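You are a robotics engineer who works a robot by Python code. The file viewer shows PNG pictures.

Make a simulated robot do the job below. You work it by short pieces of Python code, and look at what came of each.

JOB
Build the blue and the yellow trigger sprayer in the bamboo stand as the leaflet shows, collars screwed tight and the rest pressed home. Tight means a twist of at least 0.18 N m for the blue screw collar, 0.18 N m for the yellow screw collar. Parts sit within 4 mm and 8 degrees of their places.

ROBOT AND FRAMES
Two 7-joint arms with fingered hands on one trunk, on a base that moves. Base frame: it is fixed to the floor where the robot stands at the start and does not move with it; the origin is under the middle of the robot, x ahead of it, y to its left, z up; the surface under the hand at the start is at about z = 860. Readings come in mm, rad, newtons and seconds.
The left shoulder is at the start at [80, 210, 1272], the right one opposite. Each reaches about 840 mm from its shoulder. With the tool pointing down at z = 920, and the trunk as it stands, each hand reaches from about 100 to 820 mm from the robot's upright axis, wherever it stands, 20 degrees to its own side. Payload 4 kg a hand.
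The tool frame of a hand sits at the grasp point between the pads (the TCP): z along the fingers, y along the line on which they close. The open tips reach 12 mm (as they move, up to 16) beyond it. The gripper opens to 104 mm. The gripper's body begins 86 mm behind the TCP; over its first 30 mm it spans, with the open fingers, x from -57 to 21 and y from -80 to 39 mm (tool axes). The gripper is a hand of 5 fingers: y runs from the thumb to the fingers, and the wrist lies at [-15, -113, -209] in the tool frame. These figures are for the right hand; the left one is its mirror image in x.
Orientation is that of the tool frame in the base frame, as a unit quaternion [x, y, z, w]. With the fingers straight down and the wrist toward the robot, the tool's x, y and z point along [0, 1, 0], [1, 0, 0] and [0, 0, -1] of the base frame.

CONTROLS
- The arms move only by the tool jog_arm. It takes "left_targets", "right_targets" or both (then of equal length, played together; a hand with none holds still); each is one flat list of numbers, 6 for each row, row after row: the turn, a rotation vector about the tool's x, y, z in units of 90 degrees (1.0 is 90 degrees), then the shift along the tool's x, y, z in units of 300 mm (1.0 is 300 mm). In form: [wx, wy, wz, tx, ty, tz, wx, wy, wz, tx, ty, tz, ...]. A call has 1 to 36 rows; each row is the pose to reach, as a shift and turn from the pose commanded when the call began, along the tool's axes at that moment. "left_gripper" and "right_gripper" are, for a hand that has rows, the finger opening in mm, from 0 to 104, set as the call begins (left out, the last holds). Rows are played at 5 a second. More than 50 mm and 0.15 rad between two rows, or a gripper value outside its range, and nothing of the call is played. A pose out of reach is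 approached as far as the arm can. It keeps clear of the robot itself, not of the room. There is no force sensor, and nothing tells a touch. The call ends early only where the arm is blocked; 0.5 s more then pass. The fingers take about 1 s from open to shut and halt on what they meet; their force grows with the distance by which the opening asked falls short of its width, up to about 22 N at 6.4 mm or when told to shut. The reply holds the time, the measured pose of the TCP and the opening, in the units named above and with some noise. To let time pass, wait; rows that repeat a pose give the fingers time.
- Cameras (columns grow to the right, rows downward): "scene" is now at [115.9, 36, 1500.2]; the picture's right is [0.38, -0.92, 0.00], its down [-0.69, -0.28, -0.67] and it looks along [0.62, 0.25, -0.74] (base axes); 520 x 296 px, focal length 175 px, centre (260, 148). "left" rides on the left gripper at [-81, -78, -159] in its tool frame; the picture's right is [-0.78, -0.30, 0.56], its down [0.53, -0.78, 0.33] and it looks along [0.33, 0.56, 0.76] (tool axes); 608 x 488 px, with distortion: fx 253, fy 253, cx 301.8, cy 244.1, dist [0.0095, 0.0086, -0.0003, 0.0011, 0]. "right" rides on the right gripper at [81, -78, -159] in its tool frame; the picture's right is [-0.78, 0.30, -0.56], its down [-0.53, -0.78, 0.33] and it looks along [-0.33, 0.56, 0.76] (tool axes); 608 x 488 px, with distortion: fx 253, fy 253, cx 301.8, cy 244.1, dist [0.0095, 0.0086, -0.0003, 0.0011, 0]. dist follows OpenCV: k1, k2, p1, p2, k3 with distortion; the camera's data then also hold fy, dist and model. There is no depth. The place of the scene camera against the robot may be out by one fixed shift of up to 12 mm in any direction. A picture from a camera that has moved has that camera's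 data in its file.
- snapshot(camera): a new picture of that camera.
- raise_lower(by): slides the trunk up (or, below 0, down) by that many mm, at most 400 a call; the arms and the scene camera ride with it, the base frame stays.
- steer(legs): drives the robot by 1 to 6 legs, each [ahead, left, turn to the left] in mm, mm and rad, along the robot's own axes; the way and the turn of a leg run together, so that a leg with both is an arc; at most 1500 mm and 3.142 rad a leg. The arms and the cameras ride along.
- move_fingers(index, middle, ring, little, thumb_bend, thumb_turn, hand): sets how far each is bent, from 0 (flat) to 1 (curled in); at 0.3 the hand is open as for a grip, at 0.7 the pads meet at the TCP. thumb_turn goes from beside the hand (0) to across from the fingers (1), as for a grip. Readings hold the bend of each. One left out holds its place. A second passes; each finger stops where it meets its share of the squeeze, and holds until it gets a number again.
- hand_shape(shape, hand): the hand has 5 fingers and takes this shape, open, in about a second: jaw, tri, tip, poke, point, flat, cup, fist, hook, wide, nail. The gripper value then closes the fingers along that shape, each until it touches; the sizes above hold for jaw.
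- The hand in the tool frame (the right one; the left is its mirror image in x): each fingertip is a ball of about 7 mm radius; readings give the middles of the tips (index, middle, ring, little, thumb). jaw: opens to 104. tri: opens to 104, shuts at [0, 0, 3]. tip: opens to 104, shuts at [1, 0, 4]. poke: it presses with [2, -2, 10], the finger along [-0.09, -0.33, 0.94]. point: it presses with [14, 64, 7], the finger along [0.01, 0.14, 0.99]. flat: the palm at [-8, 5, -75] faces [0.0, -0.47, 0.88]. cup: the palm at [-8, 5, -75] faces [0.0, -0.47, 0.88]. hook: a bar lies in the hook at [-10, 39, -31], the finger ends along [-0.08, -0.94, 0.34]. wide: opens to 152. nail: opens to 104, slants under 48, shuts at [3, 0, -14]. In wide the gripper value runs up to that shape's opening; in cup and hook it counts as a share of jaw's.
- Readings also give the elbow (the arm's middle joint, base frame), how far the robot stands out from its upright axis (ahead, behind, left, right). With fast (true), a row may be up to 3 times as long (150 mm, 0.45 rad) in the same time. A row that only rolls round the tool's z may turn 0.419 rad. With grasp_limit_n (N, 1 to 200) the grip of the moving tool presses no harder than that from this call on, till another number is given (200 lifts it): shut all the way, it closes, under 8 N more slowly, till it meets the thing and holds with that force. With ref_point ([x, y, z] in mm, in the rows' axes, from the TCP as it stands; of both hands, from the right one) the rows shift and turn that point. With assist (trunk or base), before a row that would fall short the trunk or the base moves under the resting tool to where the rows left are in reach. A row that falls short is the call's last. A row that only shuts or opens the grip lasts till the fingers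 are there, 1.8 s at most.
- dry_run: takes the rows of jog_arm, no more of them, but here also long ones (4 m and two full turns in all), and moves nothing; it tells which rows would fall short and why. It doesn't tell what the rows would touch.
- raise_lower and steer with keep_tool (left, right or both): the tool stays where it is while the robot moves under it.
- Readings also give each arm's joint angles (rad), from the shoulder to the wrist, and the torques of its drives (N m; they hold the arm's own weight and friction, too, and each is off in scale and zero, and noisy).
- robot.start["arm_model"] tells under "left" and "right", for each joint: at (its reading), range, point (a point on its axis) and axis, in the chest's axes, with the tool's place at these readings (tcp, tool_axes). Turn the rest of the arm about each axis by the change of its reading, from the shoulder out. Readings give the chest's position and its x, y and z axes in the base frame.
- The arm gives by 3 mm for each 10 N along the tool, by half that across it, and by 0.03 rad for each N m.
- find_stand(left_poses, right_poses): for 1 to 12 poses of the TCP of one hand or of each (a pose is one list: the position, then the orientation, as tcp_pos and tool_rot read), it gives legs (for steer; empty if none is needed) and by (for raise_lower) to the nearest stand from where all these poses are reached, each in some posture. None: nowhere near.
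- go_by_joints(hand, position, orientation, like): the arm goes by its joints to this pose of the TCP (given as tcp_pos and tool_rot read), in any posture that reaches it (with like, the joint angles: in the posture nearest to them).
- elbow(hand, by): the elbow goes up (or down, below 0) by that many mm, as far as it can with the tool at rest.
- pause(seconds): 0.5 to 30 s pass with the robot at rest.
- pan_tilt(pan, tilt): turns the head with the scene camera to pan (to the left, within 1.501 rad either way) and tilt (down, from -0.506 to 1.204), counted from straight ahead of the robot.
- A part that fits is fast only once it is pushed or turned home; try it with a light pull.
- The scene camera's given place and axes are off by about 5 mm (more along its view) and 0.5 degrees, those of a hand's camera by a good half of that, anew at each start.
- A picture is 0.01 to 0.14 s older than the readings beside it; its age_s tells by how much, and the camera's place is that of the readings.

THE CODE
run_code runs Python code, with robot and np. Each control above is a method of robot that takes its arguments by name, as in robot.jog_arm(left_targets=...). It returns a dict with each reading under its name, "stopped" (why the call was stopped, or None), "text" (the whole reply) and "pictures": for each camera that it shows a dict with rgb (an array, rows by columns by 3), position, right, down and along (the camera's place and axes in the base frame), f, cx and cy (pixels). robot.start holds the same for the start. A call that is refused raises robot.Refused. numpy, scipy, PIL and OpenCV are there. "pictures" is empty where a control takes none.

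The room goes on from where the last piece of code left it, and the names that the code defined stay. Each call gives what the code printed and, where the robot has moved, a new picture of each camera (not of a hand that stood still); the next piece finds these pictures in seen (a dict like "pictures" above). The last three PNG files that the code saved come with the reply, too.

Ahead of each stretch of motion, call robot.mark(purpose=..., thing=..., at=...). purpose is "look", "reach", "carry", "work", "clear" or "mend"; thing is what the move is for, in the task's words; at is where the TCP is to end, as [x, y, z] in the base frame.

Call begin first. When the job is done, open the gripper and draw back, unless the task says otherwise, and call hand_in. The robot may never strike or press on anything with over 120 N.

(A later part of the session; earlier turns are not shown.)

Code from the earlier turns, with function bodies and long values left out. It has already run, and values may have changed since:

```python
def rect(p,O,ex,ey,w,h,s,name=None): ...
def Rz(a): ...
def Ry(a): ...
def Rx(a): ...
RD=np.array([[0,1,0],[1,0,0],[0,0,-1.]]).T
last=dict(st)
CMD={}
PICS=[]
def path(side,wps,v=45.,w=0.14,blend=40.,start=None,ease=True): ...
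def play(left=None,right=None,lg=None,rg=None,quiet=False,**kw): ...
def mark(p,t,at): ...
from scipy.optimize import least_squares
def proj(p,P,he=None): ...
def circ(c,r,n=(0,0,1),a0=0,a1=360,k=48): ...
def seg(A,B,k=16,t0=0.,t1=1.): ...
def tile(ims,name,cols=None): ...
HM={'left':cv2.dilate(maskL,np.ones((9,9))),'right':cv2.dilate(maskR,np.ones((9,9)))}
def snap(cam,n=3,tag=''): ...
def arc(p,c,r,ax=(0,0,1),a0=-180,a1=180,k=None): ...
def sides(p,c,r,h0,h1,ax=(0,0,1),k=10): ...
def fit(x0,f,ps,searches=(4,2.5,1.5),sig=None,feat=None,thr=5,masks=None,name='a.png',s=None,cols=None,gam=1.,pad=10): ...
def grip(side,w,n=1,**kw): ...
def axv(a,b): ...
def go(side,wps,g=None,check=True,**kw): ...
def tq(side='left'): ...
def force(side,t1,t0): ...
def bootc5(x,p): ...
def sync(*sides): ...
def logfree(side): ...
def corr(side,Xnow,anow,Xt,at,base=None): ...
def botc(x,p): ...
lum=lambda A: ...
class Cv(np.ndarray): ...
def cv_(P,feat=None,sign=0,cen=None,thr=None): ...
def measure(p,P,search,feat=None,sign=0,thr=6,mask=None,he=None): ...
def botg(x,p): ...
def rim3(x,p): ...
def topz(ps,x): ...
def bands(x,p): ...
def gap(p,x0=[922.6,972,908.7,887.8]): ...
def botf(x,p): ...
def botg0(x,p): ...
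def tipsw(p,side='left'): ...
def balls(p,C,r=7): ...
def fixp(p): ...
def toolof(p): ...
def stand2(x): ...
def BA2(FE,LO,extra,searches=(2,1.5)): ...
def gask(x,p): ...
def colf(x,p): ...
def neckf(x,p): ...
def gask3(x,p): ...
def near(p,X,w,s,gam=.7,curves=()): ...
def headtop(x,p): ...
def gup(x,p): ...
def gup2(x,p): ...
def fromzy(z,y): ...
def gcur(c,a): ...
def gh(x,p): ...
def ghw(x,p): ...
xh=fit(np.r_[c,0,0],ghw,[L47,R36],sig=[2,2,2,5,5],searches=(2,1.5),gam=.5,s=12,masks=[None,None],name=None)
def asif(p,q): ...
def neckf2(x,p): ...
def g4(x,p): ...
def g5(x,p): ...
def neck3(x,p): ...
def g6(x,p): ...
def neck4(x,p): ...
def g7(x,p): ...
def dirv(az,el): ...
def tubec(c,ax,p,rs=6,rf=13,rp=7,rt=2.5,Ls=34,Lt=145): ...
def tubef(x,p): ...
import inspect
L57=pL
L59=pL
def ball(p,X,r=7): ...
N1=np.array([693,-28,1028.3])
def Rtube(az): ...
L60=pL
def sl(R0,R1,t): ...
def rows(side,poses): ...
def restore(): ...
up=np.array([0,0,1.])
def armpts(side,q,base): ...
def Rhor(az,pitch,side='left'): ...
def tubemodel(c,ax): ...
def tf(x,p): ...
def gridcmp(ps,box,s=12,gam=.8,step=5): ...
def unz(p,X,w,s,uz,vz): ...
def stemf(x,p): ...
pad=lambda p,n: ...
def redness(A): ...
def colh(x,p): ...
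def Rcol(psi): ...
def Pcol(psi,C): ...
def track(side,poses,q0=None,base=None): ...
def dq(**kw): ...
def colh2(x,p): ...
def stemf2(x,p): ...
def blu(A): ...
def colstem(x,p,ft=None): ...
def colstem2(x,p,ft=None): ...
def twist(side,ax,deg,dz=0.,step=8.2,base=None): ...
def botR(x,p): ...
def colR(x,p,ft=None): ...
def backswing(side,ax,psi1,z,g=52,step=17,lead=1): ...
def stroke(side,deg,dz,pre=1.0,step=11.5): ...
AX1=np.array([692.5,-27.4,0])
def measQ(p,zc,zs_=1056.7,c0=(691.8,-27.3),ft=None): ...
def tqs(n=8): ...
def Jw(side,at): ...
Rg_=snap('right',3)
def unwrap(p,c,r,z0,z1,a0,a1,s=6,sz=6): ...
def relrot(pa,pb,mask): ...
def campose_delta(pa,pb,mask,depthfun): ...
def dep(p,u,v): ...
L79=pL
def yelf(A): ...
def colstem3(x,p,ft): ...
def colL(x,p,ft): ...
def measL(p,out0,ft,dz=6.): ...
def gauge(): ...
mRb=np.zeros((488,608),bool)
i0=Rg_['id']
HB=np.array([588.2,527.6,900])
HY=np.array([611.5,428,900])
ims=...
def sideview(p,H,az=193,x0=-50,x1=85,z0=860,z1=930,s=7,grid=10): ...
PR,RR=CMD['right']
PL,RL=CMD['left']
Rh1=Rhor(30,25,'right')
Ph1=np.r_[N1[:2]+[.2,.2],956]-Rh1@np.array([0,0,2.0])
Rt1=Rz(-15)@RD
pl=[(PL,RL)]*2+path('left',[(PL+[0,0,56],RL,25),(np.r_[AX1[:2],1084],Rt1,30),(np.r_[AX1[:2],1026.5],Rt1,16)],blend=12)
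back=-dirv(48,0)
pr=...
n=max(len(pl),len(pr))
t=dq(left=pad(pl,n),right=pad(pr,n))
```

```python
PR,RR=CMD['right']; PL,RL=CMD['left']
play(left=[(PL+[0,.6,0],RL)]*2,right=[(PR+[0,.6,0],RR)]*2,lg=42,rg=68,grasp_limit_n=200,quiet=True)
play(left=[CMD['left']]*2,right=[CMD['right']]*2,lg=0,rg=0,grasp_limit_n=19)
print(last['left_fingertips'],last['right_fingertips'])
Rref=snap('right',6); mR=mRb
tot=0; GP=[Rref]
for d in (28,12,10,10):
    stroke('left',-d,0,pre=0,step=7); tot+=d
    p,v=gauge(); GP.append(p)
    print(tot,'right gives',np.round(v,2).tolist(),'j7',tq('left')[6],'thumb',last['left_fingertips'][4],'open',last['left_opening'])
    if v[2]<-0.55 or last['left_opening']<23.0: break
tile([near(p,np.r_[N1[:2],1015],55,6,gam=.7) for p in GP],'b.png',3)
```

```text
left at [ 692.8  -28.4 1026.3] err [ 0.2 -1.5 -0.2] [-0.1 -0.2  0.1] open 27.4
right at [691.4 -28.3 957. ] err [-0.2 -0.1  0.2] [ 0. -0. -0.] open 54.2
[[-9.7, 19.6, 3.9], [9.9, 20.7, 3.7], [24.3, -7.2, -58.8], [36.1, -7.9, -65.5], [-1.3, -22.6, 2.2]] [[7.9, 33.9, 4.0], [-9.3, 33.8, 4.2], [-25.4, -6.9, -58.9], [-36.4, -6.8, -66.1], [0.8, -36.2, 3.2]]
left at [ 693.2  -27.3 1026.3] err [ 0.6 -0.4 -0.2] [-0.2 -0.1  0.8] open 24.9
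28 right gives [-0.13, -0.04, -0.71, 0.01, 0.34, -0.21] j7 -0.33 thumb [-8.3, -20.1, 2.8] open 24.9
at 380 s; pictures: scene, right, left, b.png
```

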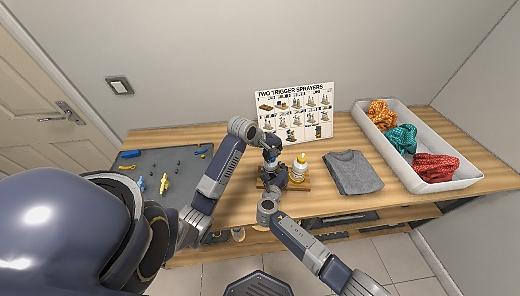

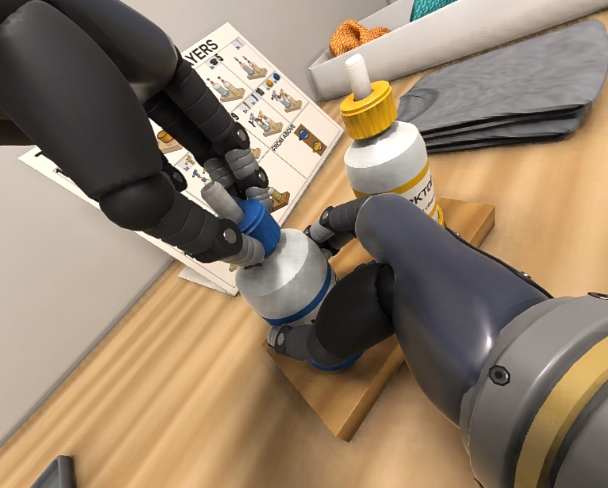

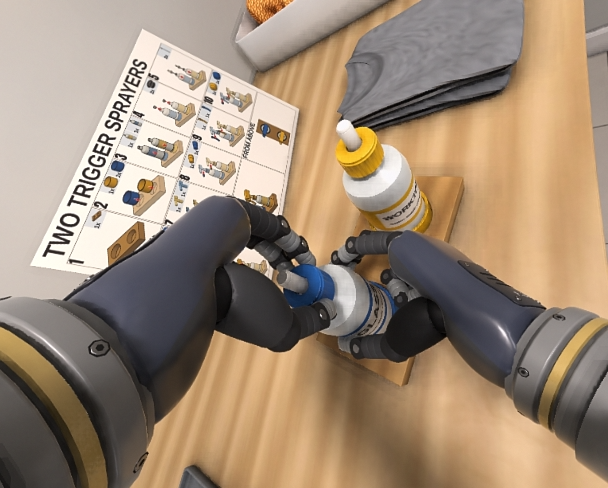

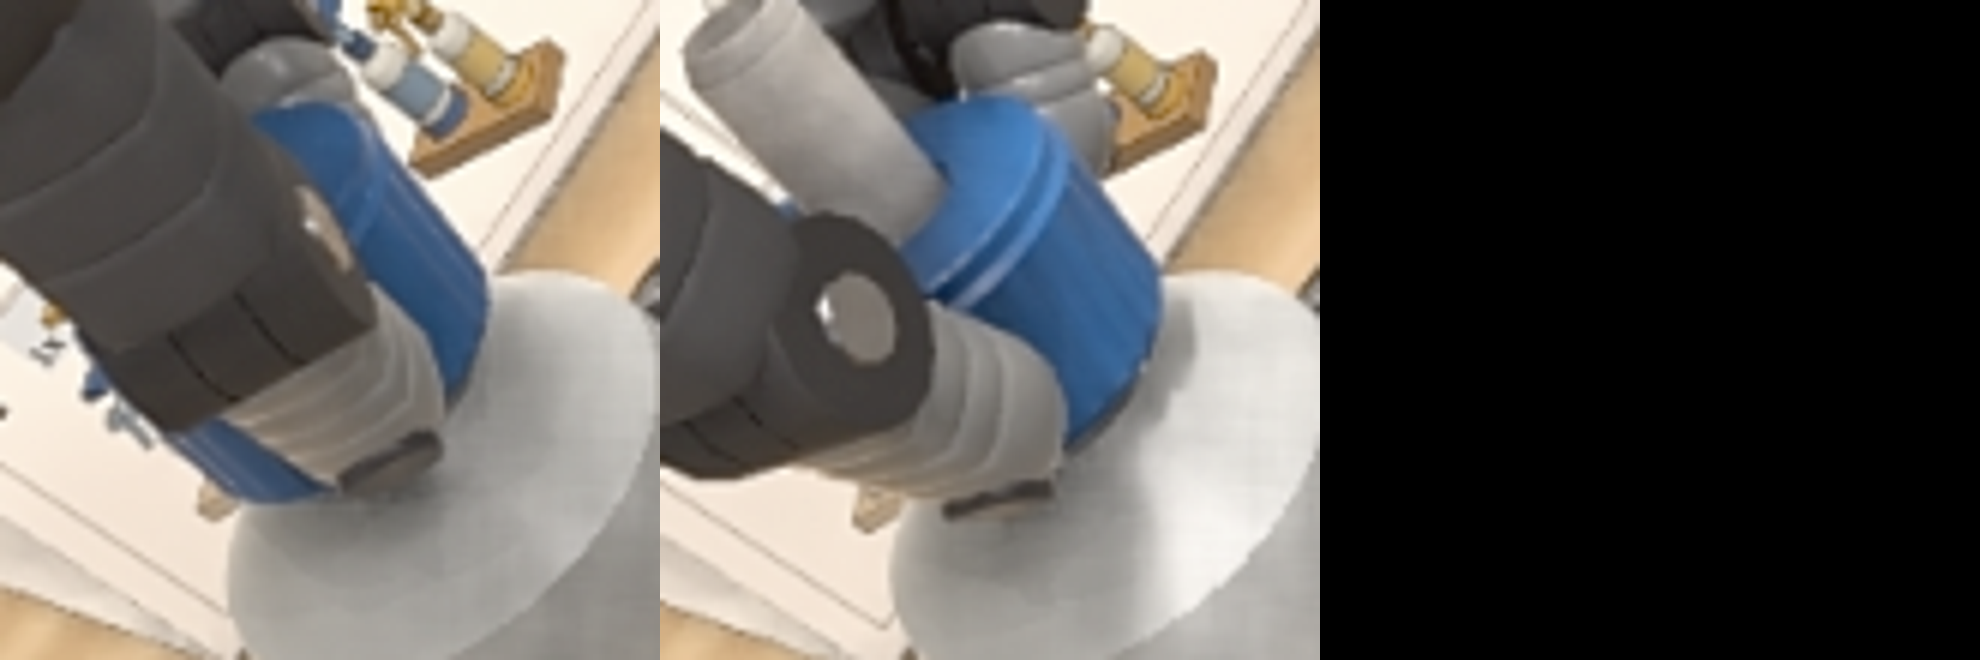

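```python
def hframe(x):
    T=np.array(x[:3]); Q=Rz(x[3])@Ry(x[4])@Rx(x[5]); return T,Q[:,0],Q[:,1],Q[:,2]   # top centre, barrel dir, side, up
HD=dict(rb=9.8,H=52.,hb=7.,rB=6.6,LB=50.,rn=4.4,Ln=60.,hc=29.5,rc=10.,Lc=30.5,Lf=35.,hf=18.5,tf=2.5)
def headm(x,p,D=None,parts='all',ft=None):
    D=D or HD; T,e,s,a=hframe(x); o=[]
    B=T-a*D['hb']; C=T-a*D['hc']; cam=p['position']; sg=np.sign((cam-T)@s); el=np.degrees(np.arcsin((cam-T)@a/np.linalg.norm(cam-T)))
    o+=[cv_(q,ft,-1,B+e*30) for q in sides(p,B,D['rB'],33 if el>40 else 15,D['LB']-2,e,k=12)]
    o+=[cv_(q,ft,-1,B+e*55) for q in sides(p,B,D['rn'],D['LB']+3,D['Ln']-1.5,e,k=5)]
    o+=[cv_(arc(p,T,D['rb']-.3,a,a0=-60,a1=60),lum,0),cv_(arc(p,T,D['rb']-.3,a,a0=130,a1=230),ft,-1,T)]
    if el<50:
        o+=[cv_(q,ft,-1,T-a*46) for q in sides(p,T,D['rb'],-D['H']+2,-42,a,k=6)]
        o+=[cv_(q,ft,-1,C+e*20) for q in sides(p,C,D['rc'],16,D['Lc']-1.5,e,k=8)]
        o+=[cv_(arc(p,T-a*D['H'],D['rb'],a,a0=-60,a1=60),ft,-1,T-a*45)]
        fc=T-e*22-a*9
        o+=[cv_(seg(T-e*14-a*D['hf']+s*sg*D['tf'],T-e*(D['Lf']-2)-a*D['hf']+s*sg*D['tf'],8),ft,-1,fc),cv_(seg(T-e*D['Lf']-a*3,T-e*D['Lf']-a*15,6),ft,-1,fc)]
        o+=[cv_(seg(B+e*D['Ln']-a*3,B+e*D['Ln']+a*3,4),ft,-1,B+e*55),cv_(seg(C+e*D['Lc']-a*6,C+e*D['Lc']+a*6,6),ft,-1,C+e*22)]
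    else:
        o+=[cv_(seg(B+e*D['Ln']-s*3,B+e*D['Ln']+s*3,4),ft,-1,B+e*55)]
    o+=[cv_(seg(T-e*14-s*sg*D['tf'],T-e*(D['Lf']-2)-s*sg*D['tf'],8),ft,-1,T-e*22-a*9+s*sg*5)]
    return o
def pblu(A):
    A=np.asarray(A,float); return (A[...,2]-A[...,0])/(A.sum(-1)+40)*900
def pyel(A):
    A=np.asarray(A,float); return (A[...,0]+A[...,1]-2*A[...,2])/(A.sum(-1)+40)*300
KS=['rb','H','hb','rB','LB','rn','Ln','hc','rc','Lc','Lf','hf']
def hfit(x,p):
    D=dict(HD); D.update(zip(KS,x[12:])); d=np.array([0,0,0.])
    if p['_h']=='b': return headm(x[:6],p,D,ft=pblu)
    return headm(x[6:12],p,D,ft=pyel)
pp_=[dict(PICS[i],_h='b') for i in (118,87,79,40)]+[dict(PICS[i],_h='y') for i in (117,118,182,84)]
x0=[*HB[:2],917,193,3.3,0,*HY[:2],917,193,3.3,0]+[HD[k] for k in KS]
xh=fit(x0,hfit,pp_,searches=(3,2,1.3),sig=[3,3,3,5,3,3]*2+[1]*12,name='a.png',thr=3,cols=4)
print(dict(zip(KS,np.round(xh[12:],1))))
```

```text
Traceback (most recent call last):
  File "code177", line 32, in <module>
    xh=fit(x0,hfit,pp_,searches=(3,2,1.3),sig=[3,3,3,5,3,3]*2+[1]*12,name='a.png',thr=3,cols=4)
  File "code26", line 30, in fit
    so=least_squares(rs,x,loss='cauchy',f_scale=.35 if sr<2.6 else .8,x_scale=np.minimum(sig,1));x=so.x
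  File "code26", line 28, in rs
    r=[((proj(p,c[ok])-E[ok])*N[ok]).sum(1) for p,ob in zip(ps,obs) for c,(E,N,ok) in zip(f(v,p),ob) if ok.any()]
                ~^^^^
IndexError: boolean index did not match indexed array along axis 0; size of axis is 4 but size of corresponding boolean axis is 6
at 380 s; pictures: none, as the robot has not moved
```

```python
src=inspect.getsource(headm).replace("el=np.degrees(np.arcsin((cam-T)@a/np.linalg.norm(cam-T)))","el=p.setdefault('_el',np.degrees(np.arcsin((cam-T)@a/np.linalg.norm(cam-T))))").replace("sg=np.sign((cam-T)@s)","sg=p.setdefault('_sg',np.sign((cam-T)@s))")
exec(src)
pp_=[dict(PICS[i],_h='b') for i in (118,87,79,40)]+[dict(PICS[i],_h='y') for i in (117,118,182,84)]
xh=fit(x0,hfit,pp_,searches=(3,2,1.3),sig=[3,3,3,5,3,3]*2+[1]*12,name='a.png',thr=3,cols=4)
print(dict(zip(KS,np.round(xh[12:],1).tolist())))
```

```text
fit [589.2 528.6 916.9 193.4   3.2  -5.8 610.8 430.  917.4 193.9   4.5  -1.9  10.6  52.1   5.9   6.8  50.    4.8  62.2  30.1   9.2  32.2  35.1  20.6] sd [0.2 0.2 0.2 0.3 0.4 0.8 0.3 0.4 0.2 0.8 0.4 0.6 0.1 0.4 0.2 0.1 1.  0.2 0.3 0.3 0.1 0.2 0.4 0.4] med 0.16 n 403
{'rb': 10.6, 'H': 52.1, 'hb': 5.9, 'rB': 6.8, 'LB': 50.0, 'rn': 4.8, 'Ln': 62.2, 'hc': 30.1, 'rc': 9.2, 'Lc': 32.2, 'Lf': 35.1, 'hf': 20.6}
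at 380 s; pictures: a.png
```

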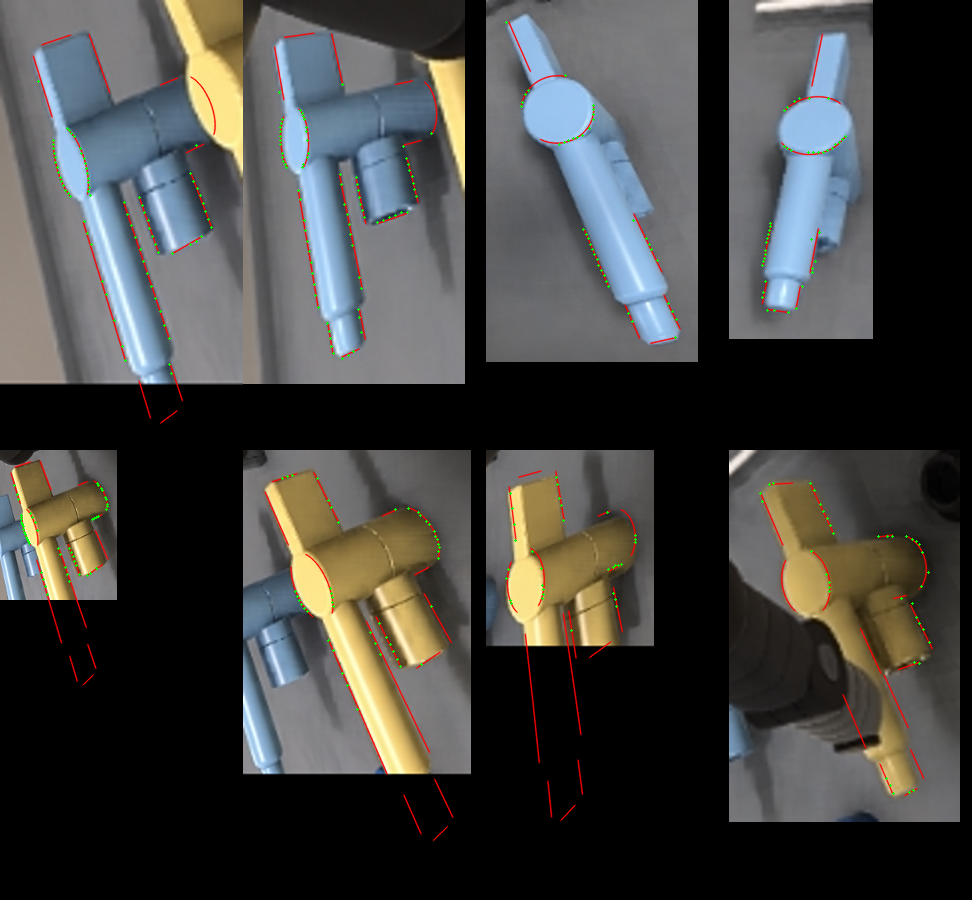

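```python
HD.update(rb=10.3,H=52,hb=6.5,rB=6.7,LB=51,rn=4.6,Ln=61.5,hc=30,rc=9.5,Lc=31.5,Lf=35,hf=20)
xB=np.array([588.6,528.0,917.0,193.4,3.5,0]); xY=np.array([611,429,917.2,193.5,3.5,0])
def Rhead(az,lean): return fromzy(-up*np.cos(np.radians(lean))-dirv(az,0)*np.sin(np.radians(lean)),dirv(az+90,0))
Rk=Rhead(193.4,20); T,e,s,a=hframe(xB); G=T-a*13
Pk=G-Rk@np.array([0,0,3.7]); print(Pk)
PL,RL=CMD['left']
pl=[(PL,RL)]*2+path('left',[(PL+[0,0,58],RL,25),(np.array([660,200,1085.]),sl(RL,Rk,.5)),(Pk+[0,-10,85],Rk),(Pk+[-3,0,34],Rk,25)],blend=25)
Rs=Rhead(181.7,23.5)
ex=[(Pk,Rk),(Pk+[0,0,60],Rk),(np.array([680,100,1130.]),Rs),(np.array([691,-28,1110.]),Rs),(np.array([691,-28,1070.]),Rs)]
t=dq(left=pl+ex); print(len(pl),t)
if t.startswith('every'):
    mark('reach','blue head',Pk)
    play(left=pl[:5],lg=50,quiet=True)
    play(left=pl[5:],lg=36)
    logfree('left')
    pL=snap('left',4); pR=snap('right',4); L85=pL; R67=pR
    print(last['left_joint angles'])
    p_=dict(pL); x=fit(xB,lambda x,p:headm(x,p,ft=pblu),[p_],searches=(4,2.5,1.3),sig=[3,3,.7,3,1,1],name='a.png',thr=3)
```

```text
[588.1 527.9 907.5]
21 every row is in reach
left at [585.  527.7 940.5] err [-0.1 -0.2 -1. ] [ 0.1 -0.1  0. ] open 36.8
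[1.487, 0.887, -0.201, 0.616, 0.824, -1.78, -2.487]
fit [586.6 527.5 916.8 193.5   4.1  -2.2] sd [0.8 0.3 0.8 0.4 0.6 0.5] med 0.21 n 91
at 386 s; pictures: scene, left, a.png
```

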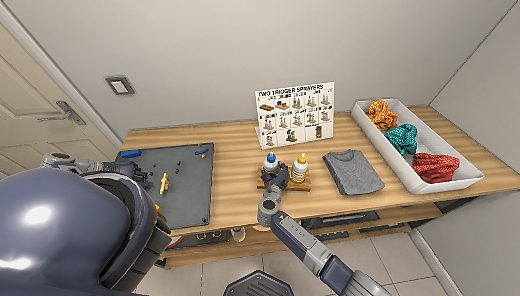

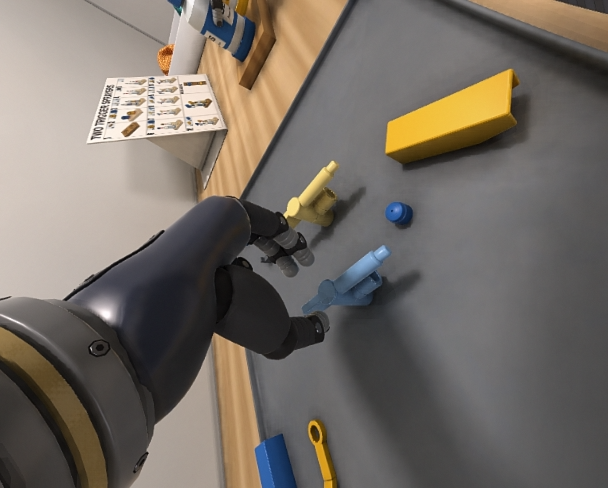

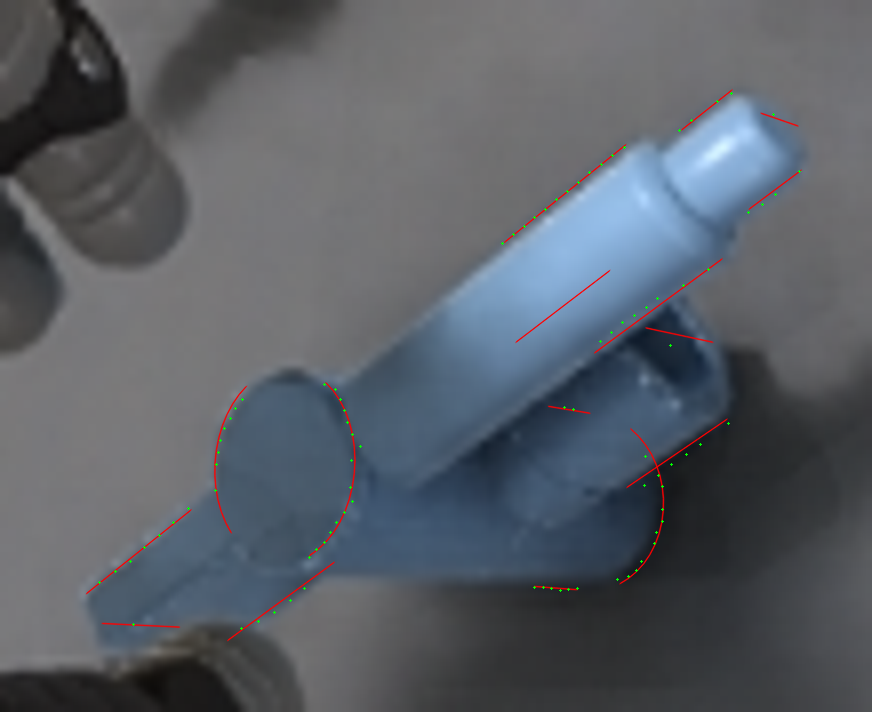

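```python
xB=np.array([586.8,527.6,916.8,193.5,3.9,0]); T,e,s,a=hframe(xB); G=T-a*13
Pk=G-Rk@np.array([0,-0.5,3.7])
tl=tq('left')
go('left',[(Pk+[-1,0,14],Rk,10),(Pk,Rk,7)],g=31)
print(force('left',tq('left'),tl))
pa=snap('left',3)
grip('left',0,n=2,grasp_limit_n=16)
pL=snap('left',4); L86=pL
p_=dict(pL); x=fit(xB,lambda x,p:headm(x,p,ft=pblu),[p_],searches=(4,2.5,1.3),sig=[3,3,.7,3,2,2],name=None,thr=3)
tile([near(pa,G+e*15,62,7),near(pL,G+e*15,62,7,curves=headm(x,p_))],'a.png')
```

```text
left at [585.3 526.  906.8] err [-1.2 -1.  -0.5] [-0.1 -0.1  0.2] open 30.8
[-2.7  0.4  0.3]
left at [585.1 525.9 906.8] err [-1.4 -1.1 -0.5] [-0.1 -0.1  0.2] open 14.2
tips [[-9.3, 9.0, 5.5], [9.3, 15.7, 4.1], [25.2, -7.0, -54.6], [37.4, -7.6, -62.1], [0.2, -18.7, 2.9]]
fit [588.  527.1 916.7 192.1   0.6  -3.5] sd [0.7 0.7 0.7 0.6 0.5 0.9] med 0.25 n 59
at 389 s; pictures: scene, left, a.png
```

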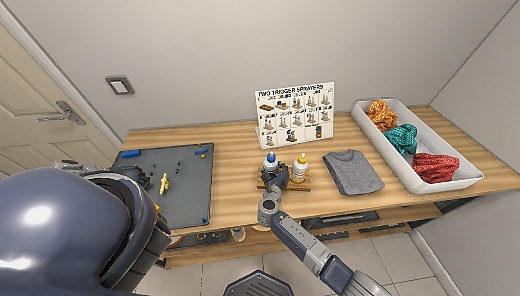

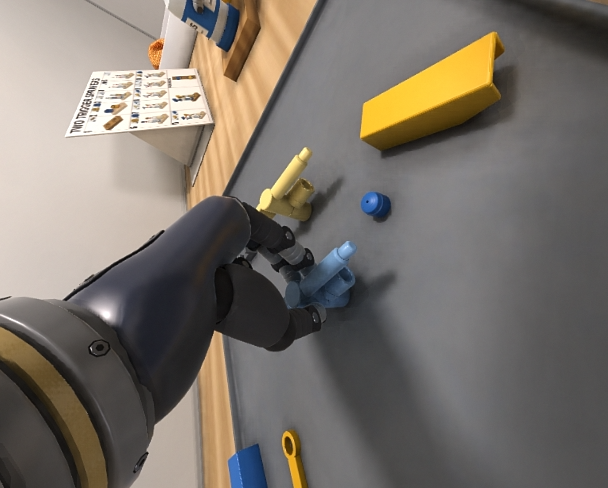

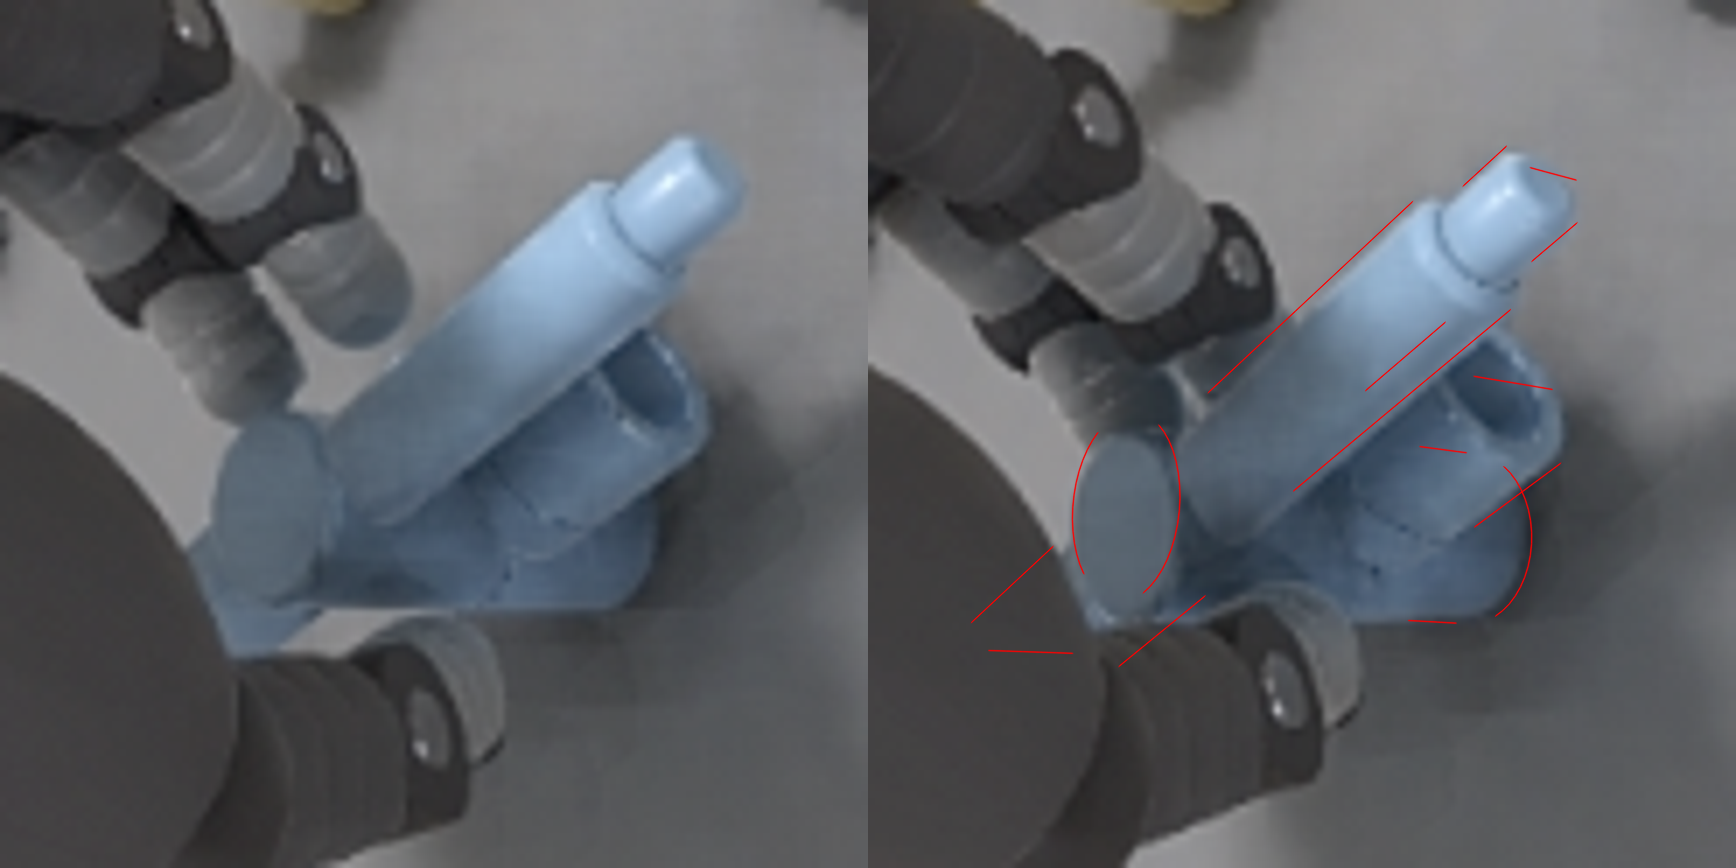

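```python
mark('carry','blue head',[691,-28,1075])
go('left',[(CMD['left'][0]+[0,0,50],None,12)])
pL=snap('left',4); L87=pL
print(last['left_fingertips'],last['left_opening'])
tile(gridcmp([L86,L87],(270,225,375,335),s=8),'a.png')
```

```text
left at [587.2 525.6 956. ] err [ 0.7 -1.4 -1.3] [-0.1 -0.1  0.2] open 12.3
[[-8.2, 8.8, 4.0], [8.0, 12.8, 2.6], [25.6, -5.4, -65.7], [36.6, -4.8, -69.1], [0.3, -15.1, 3.5]] 12.3
at 390 s; pictures: scene, left, a.png
```

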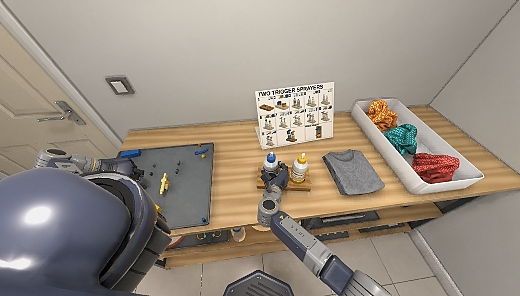

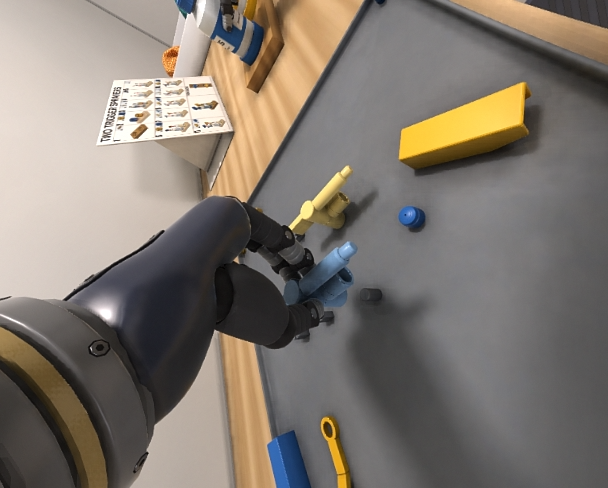

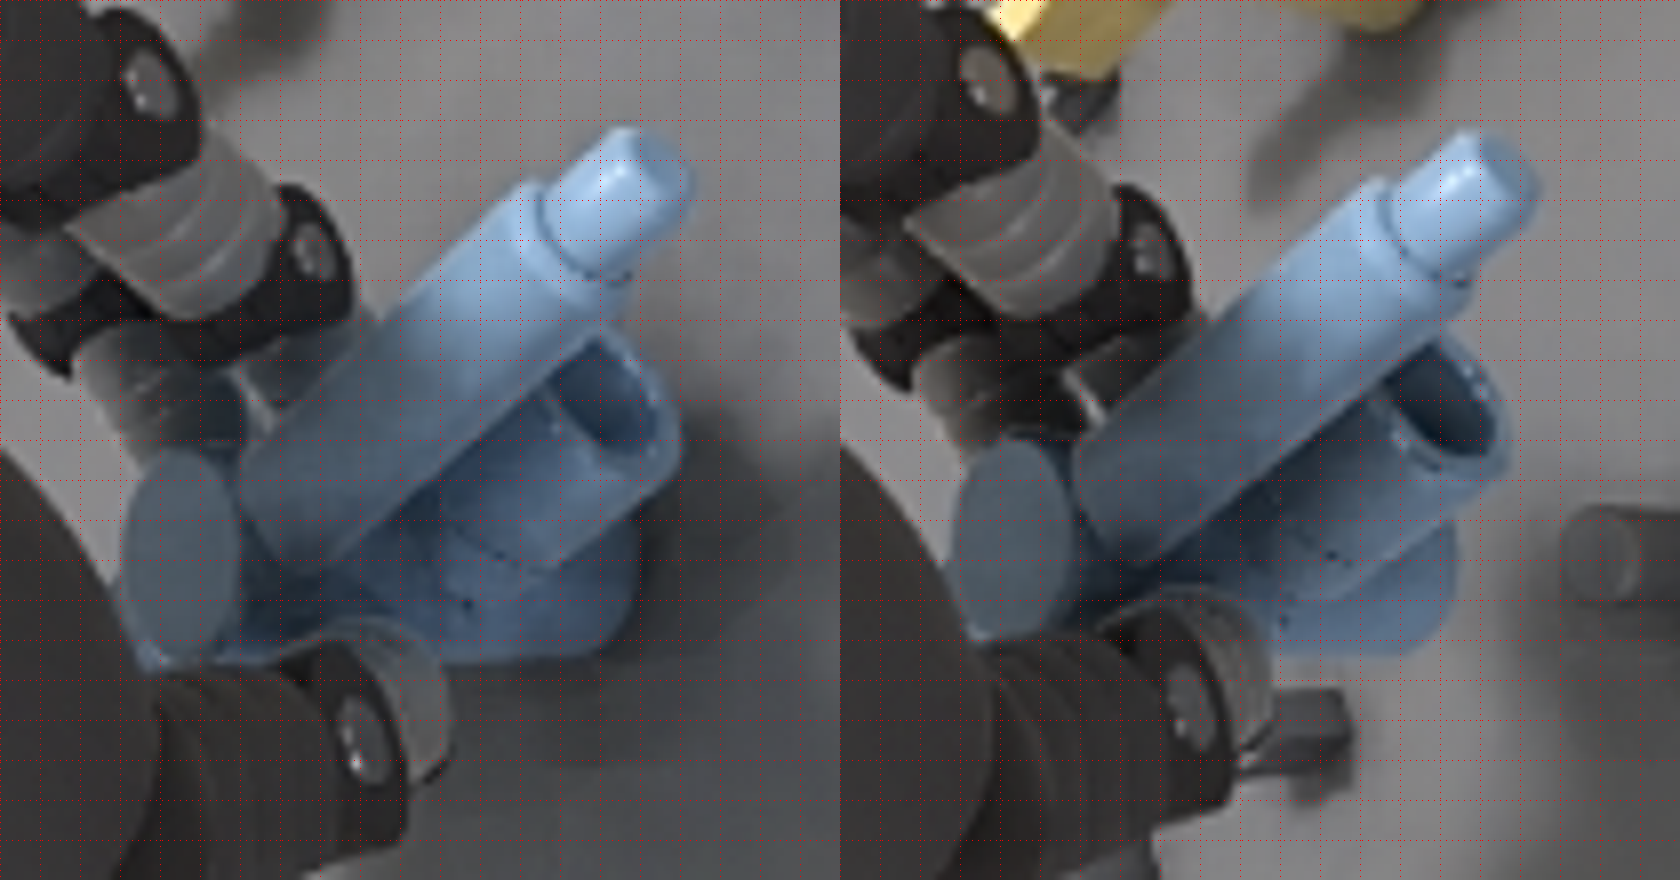

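```python
PL,RL=CMD['left']
Rs=Rhead(183,20.5)
go('left',[(PL+[12,-50,75],RL),(np.array([675,130,1120.]),Rs),(np.array([690,-10,1122.]),Rs),(np.array([690.5,-27.5,1111.]),Rs,15)])
logfree('left')
pL=snap('left',4); pR=snap('right',4); L88=pL; R68=pR
print(last['left_fingertips'],last['left_opening'])
tile(gridcmp([L87,L88],(270,225,375,335),s=8),'a.png')
```

```text
left at [ 691.2  -27.1 1111.1] err [0.7 0.4 0.1] [-0.1 -0.   0.1] open 12.5
[[-9.2, 8.4, 4.3], [8.0, 12.8, 2.6], [25.2, -3.8, -66.3], [36.4, -5.0, -70.9], [0.6, -15.8, 2.1]] 12.5
at 394 s; pictures: scene, left, a.png
```

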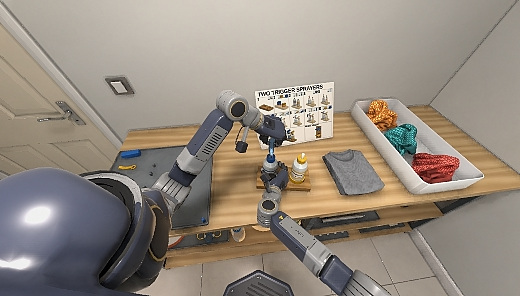

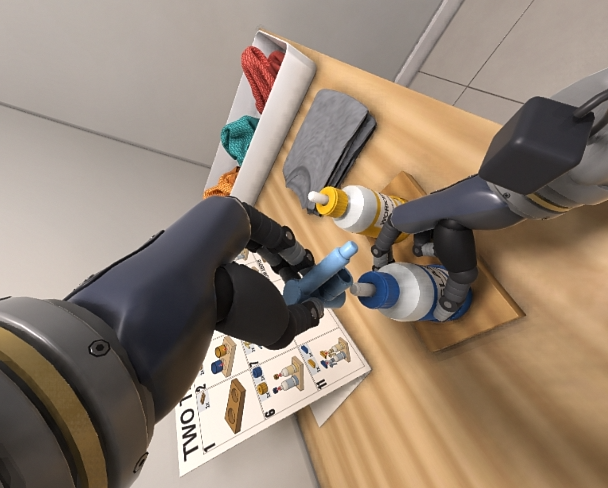

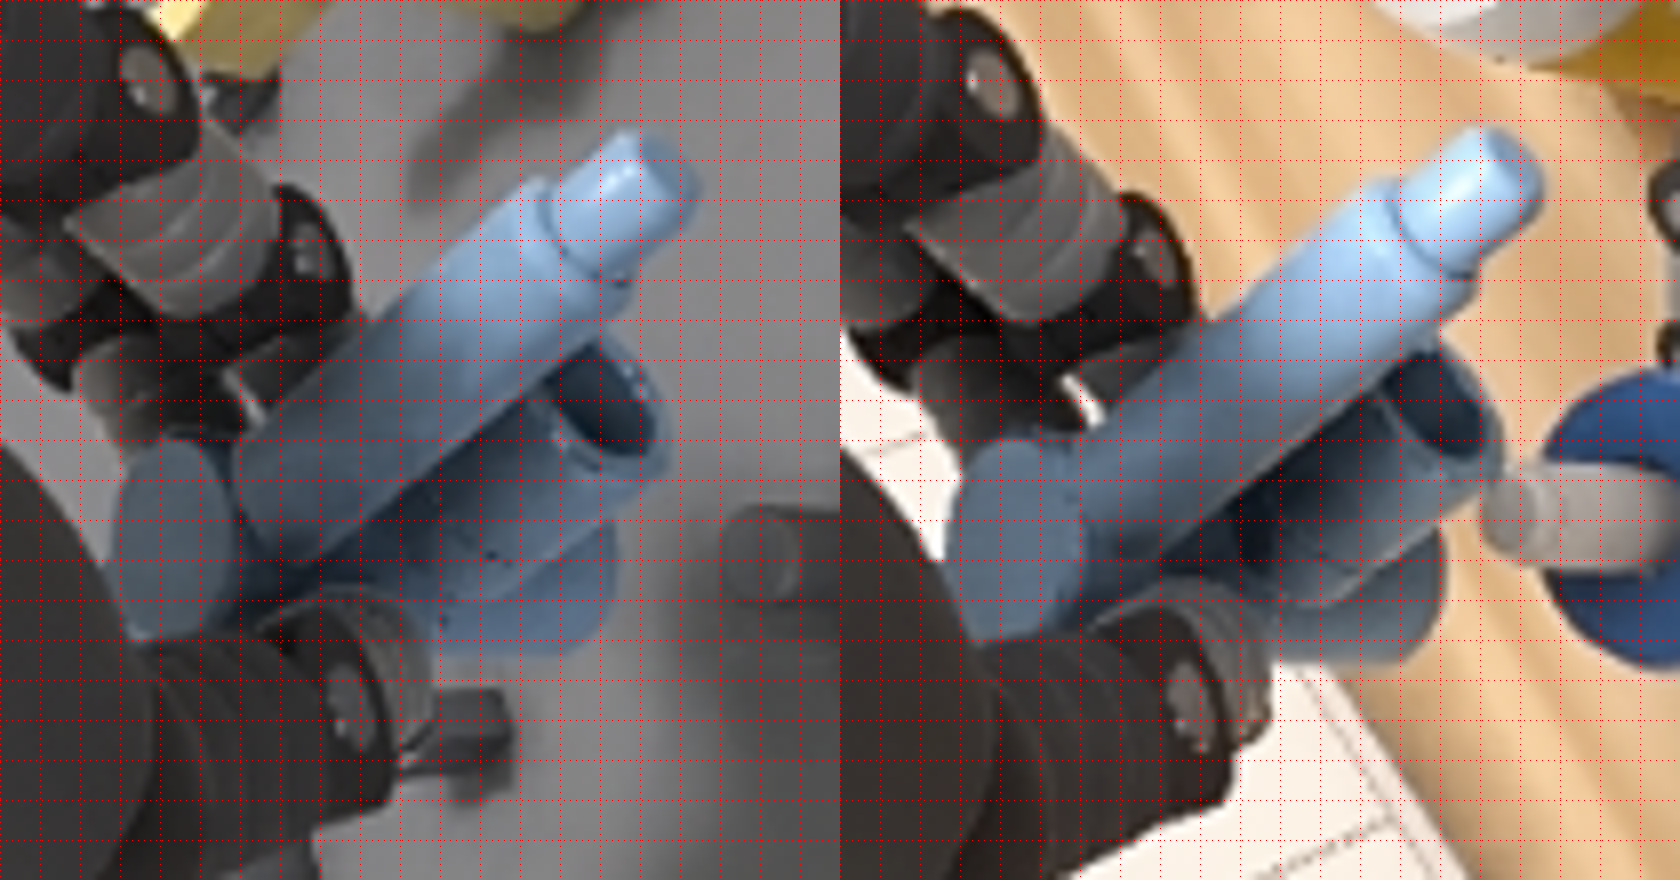

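```python
Pt,Rt=toolof(L88)
x_=np.array([*(Pt+[4,0,9.5]),181.7,0,0])
S=np.array([692.5,-27.5,1056])
def headw(x,D=None):
    D=D or HD; T,e,s,a=hframe(x); B=T-a*D['hb']; C=T-a*D['hc']
    return [circ(T,D['rb'],a),circ(T-a*D['H'],D['rb'],a),circ(B+e*D['LB'],D['rB'],e),circ(B+e*D['Ln'],D['rn'],e),circ(C+e*D['Lc'],D['rc'],e)]
tile([near(R68,S+[-15,0,35],100,4,curves=headw(x_)+[circ(S,4.6)]),near(L88,S+[-15,0,35],57,7,curves=headw(x_)+[circ(S,4.6)])],'a.png')
```

```text
at 394 s; pictures: a.png
```

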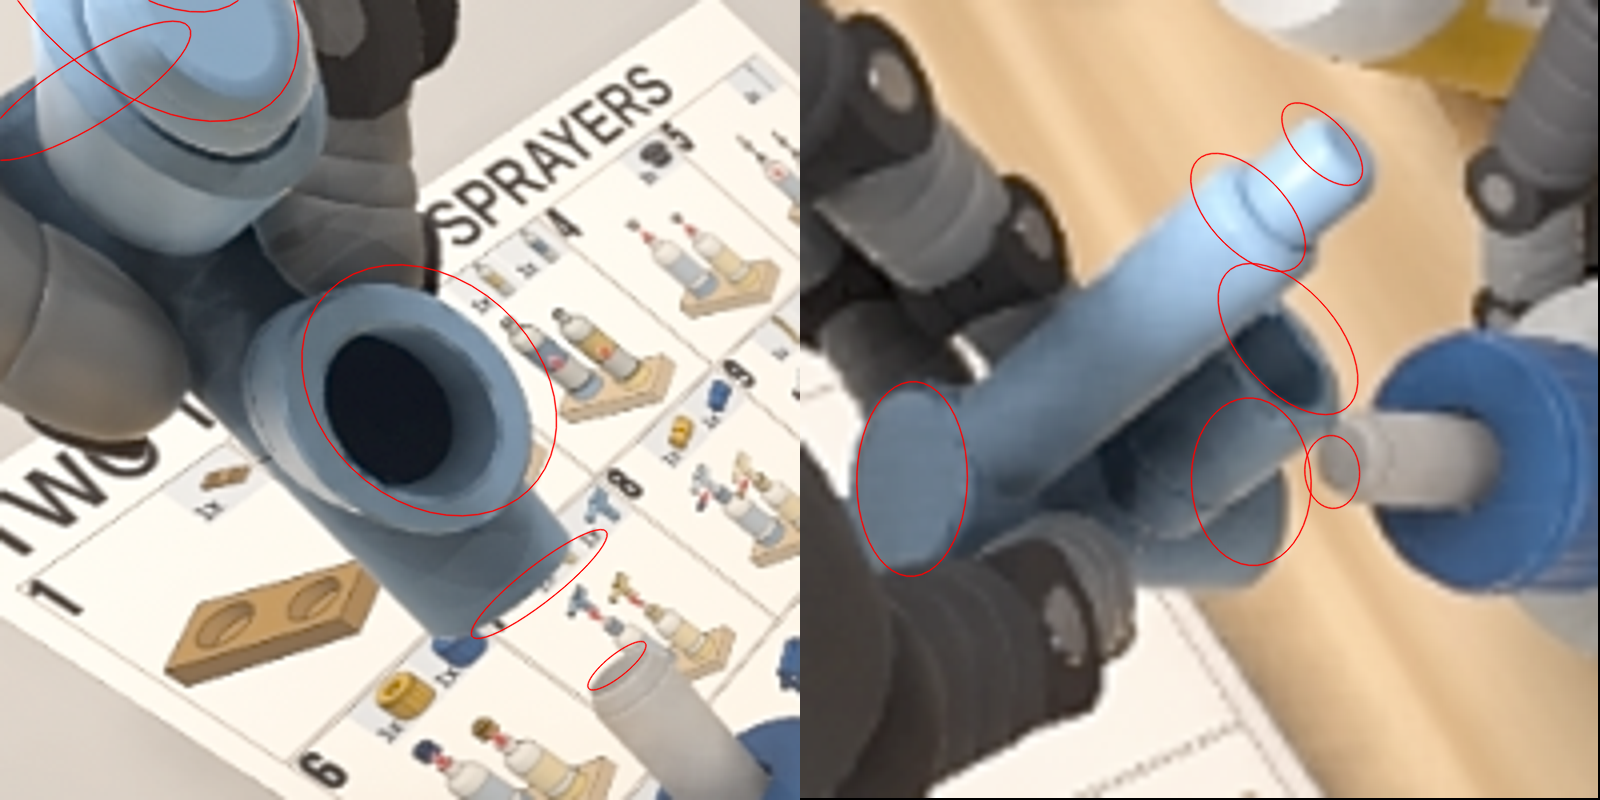

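```python
def dark(A): return -np.asarray(A,float)[...,0]
def headstem(x,p,ft=dark,fc=blu):
    D=dict(HD); D.update(zip(['rb','rc','hc','Lc','rB','Ln','hb'],x[14:21])); rbore=x[21]
    o_=np.array(x[11:14]) if p['cam']=='right' else np.zeros(3)
    T,e,s,a=hframe(np.r_[x[:3]+o_,x[3:6]]); B=T-a*D['hb']; C=T-a*D['hc']; Bo=T-a*D['H']
    S=np.array(x[6:9])+o_; b=axv(x[9],x[10]); Ct=S-b*23
    if p['cam']=='right':
        o=[cv_(q,ft,-1,T-a*47) for q in sides(p,T,D['rb'],-D['H']+1.5,-45,a,k=6)]
        o+=[cv_(arc(p,Bo,D['rb']-.3,a,a0=-70,a1=70),ft,-1,T-a*45)]
        o+=[cv_(circ(C+e*D['Lc'],rbore,e,k=40),lum,1,C+e*D['Lc'])]
        o+=[cv_(C+e*(D['Lc']-.3)+D['rc']*(np.outer(np.cos(t_),s)+np.outer(np.sin(t_),a)),ft,-1,C+e*D['Lc']) for t_ in [np.radians(np.linspace(-40,45,12))]]
        o+=[cv_(q,lum,1,S-b*12) for q in sides(p,S,5.8,-20,-3,b,k=12)]+[cv_(arc(p,S,4.6,b,a0=110,a1=250),lum,1,S-b*3)]
        o+=[cv_(q,fc,-1,Ct-b*10) for q in sides(p,Ct,17.2,-15,-4,b,k=8)]
    else:
        o=[cv_(q,pblu if fc is blu else pyel,-1,B+e*40) for q in sides(p,B,D['rB'],37,D['LB']-2,e,k=8)]
        o+=[cv_(q,pblu if fc is blu else pyel,-1,B+e*55) for q in sides(p,B,D['rn'],D['LB']+4,D['Ln']-2,e,k=5)]
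        o+=[cv_(arc(p,T,D['rb']-.3,a,a0=-75,a1=-20),lum,0),cv_(arc(p,T,D['rb']-.3,a,a0=20,a1=75),lum,0),cv_(arc(p,T,D['rb']-.3,a,a0=150,a1=210),ft,-1,T)]
        o+=[cv_(arc(p,Bo,D['rb']-.2,a,a0=-80,a1=10),ft,-1,T-a*45),cv_(sides(p,T,D['rb'],-50,-36,a,k=8)[1],ft,-1,T-a*43)]
        o+=[cv_(q,fc,1,S-b*12) for q in sides(p,S,5.8,-21,-11,b,k=8)]+[cv_(arc(p,S,4.6,b,a0=120,a1=240),lum,1,S-b*3)]
        o+=[cv_(arc(p,Ct,16.3,b,a0=110,a1=160),fc,-1,Ct),cv_(arc(p,Ct,16.3,b,a0=200,a1=250),fc,-1,Ct),cv_(arc(p,Ct-b*21.3,17.3,b,a0=-60,a1=60),fc,-1,Ct-b*10)]
    return o
x0=np.r_[x_[:3]+[0,0,-.5],181.7,-2,3, 692.5,-27.5,1056,0,0, 0,1.5,0, 10.2,9.5,30,31.5,6.7,61.5,6.5,6.8]
sg_=[3,3,3,4,4,4, 2,2,1,.7,.7, 1,1.5,1, .3,.5,1,1,.3,1,.7,.7]
xx=fit(x0,headstem,[L88,R68],searches=(6,4,2.5,1.3),sig=sg_,name='a.png',thr=4,s=5)
```

```text
fit [ 698.4  -26.9 1121.4  181.2    2.1    3.9  690.3  -28.5 1055.4   -0.1   -0.9   -1.5    1.6    0.8   12.9   12.4   30.8   31.7    5.9   61.5    6.7    7.9] sd [1.9 1.  1.7 0.6 0.9 0.8 1.2 0.7 1.5 0.7 0.4 1.4 0.6 1.5 0.2 0.3 0.5 1.1 0.2 1.  0.7 0.2] med 0.15 n 173
at 394 s; pictures: a.png
```

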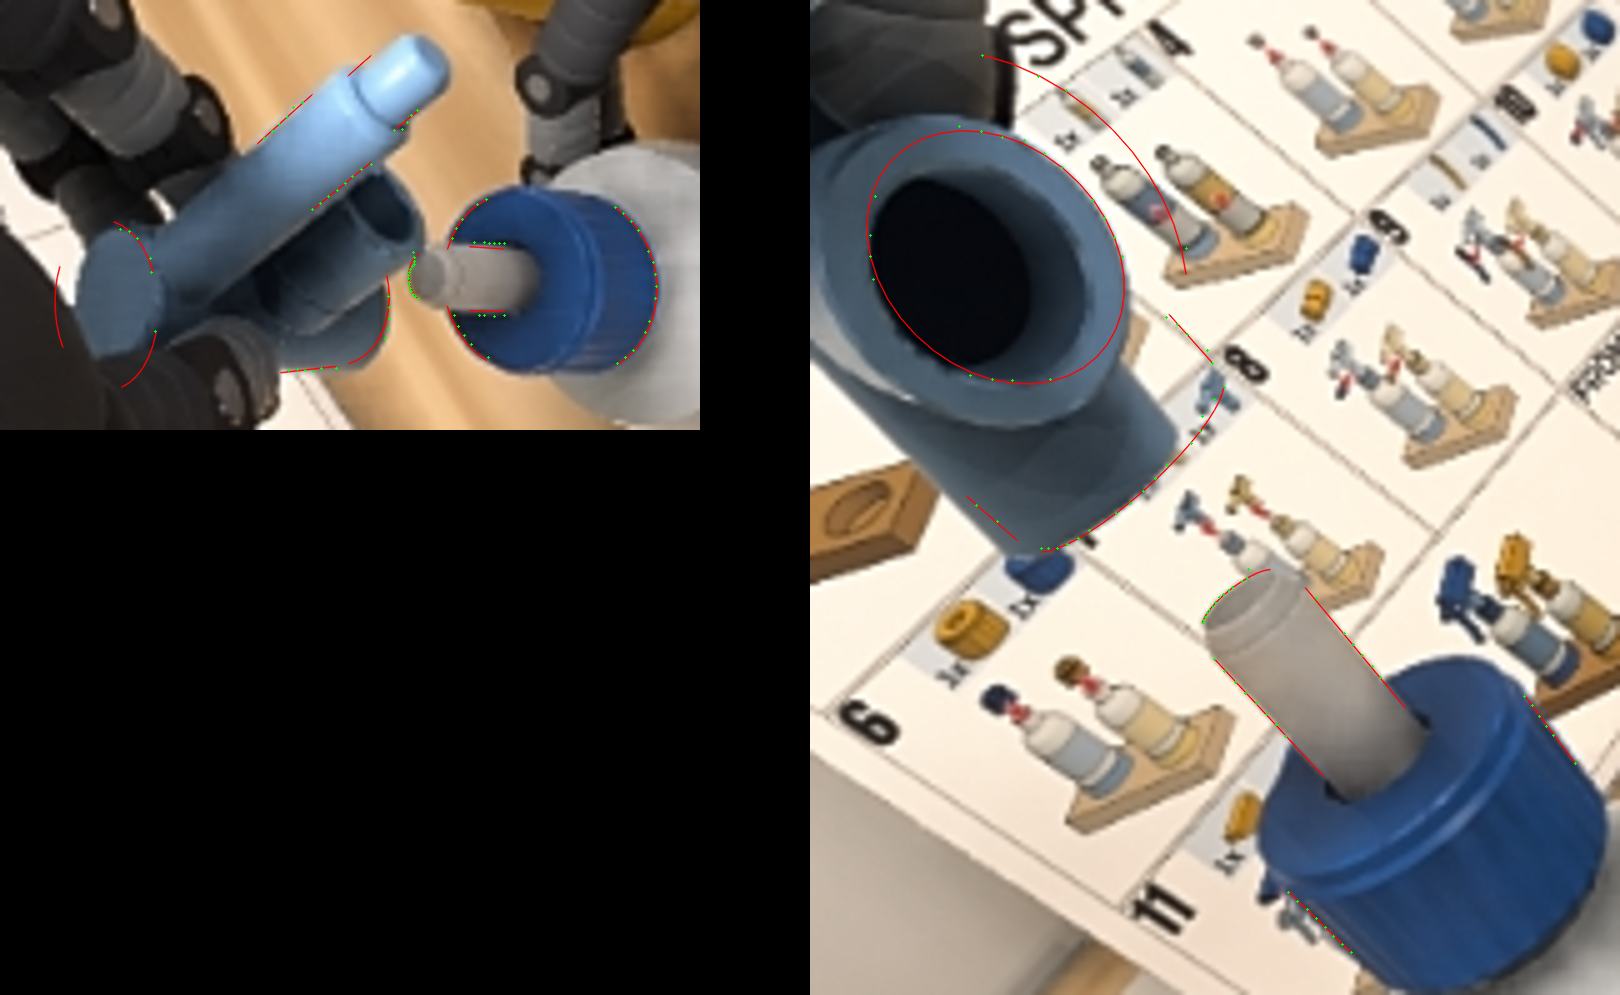

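```python
A=(R68,S+[-15,0,35],100,4); Bv=(L88,S+[-15,0,35],57,7)
def hpts(x,D=None):
    D=D or HD; T,e,s,a=hframe(x)
    return dict(top=T,bot=T-a*D['H'],mouth=T-a*D['hc']+e*D['Lc'],nose=T-a*D['hb']+e*D['Ln'])
def ptfit(x0,obs,sig):
    def rs(v):
        P=hpts(v[:6]); P['stem']=v[6:9]; r=[]
        for k,(p,u,w) in obs: r+=list(proj(p,P[k]+(v[9:12] if p['cam']=='right' else 0))[0]-[u,w])
        return np.r_[r,(v-x0)/sig*.7]
    so=least_squares(rs,x0); print(so.x,np.round(so.fun[:2*len(obs)],1)); return so.x
obs=[('mouth',unz(*A,407,402)),('bot',unz(*A,505,593)),('stem',unz(*A,628,672)),('top',unz(*Bv,112,478)),('nose',unz(*Bv,543,157)),('mouth',unz(*Bv,490,362)),('stem',unz(*Bv,541,460))]
v=ptfit(np.r_[x_,S,0,1.5,0],obs,np.array([4,4,4,5,5,5,2,2,1,1,1.5,1.]))
x0=np.r_[v[:9],0,0,v[9:12], 10.2,9.5,30,31.5,6.7,61.5,6.5,6.8]
sg_=[3,3,3,4,4,4, 2,2,1,.7,.7, 1,1.5,1, .15,.3,.7,1,.2,1,.5,.5]
xx=fit(x0,headstem,[L88,R68],searches=(3,2,1.3),sig=sg_,name='a.png',thr=4,s=5)
```

```text
[ 694.2  -26.7 1121.8  181.2    1.5   -3.3  691.   -27.7 1055.    -0.8   -0.2    0.2] [-0.3  0.8  0.2 -0.6  0.  -0.5 -0.8  0.3 -0.7 -0.5  1.  -0.6  0.4  0.6]
fit [ 696.6  -27.9 1120.9  181.9    3.4   -1.9  690.5  -28.7 1055.1   -0.    -1.    -1.7    1.9    1.1   10.3    9.6   29.9   31.6    6.    61.5    6.5    6.5] sd [1.1 0.7 0.9 0.5 0.6 0.7 0.7 0.4 0.8 0.5 0.4 1.  0.4 0.8 0.1 0.2 0.3 1.  0.2 1.  0.5 0.1] med 0.1 n 197
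at 394 s; pictures: a.png
```

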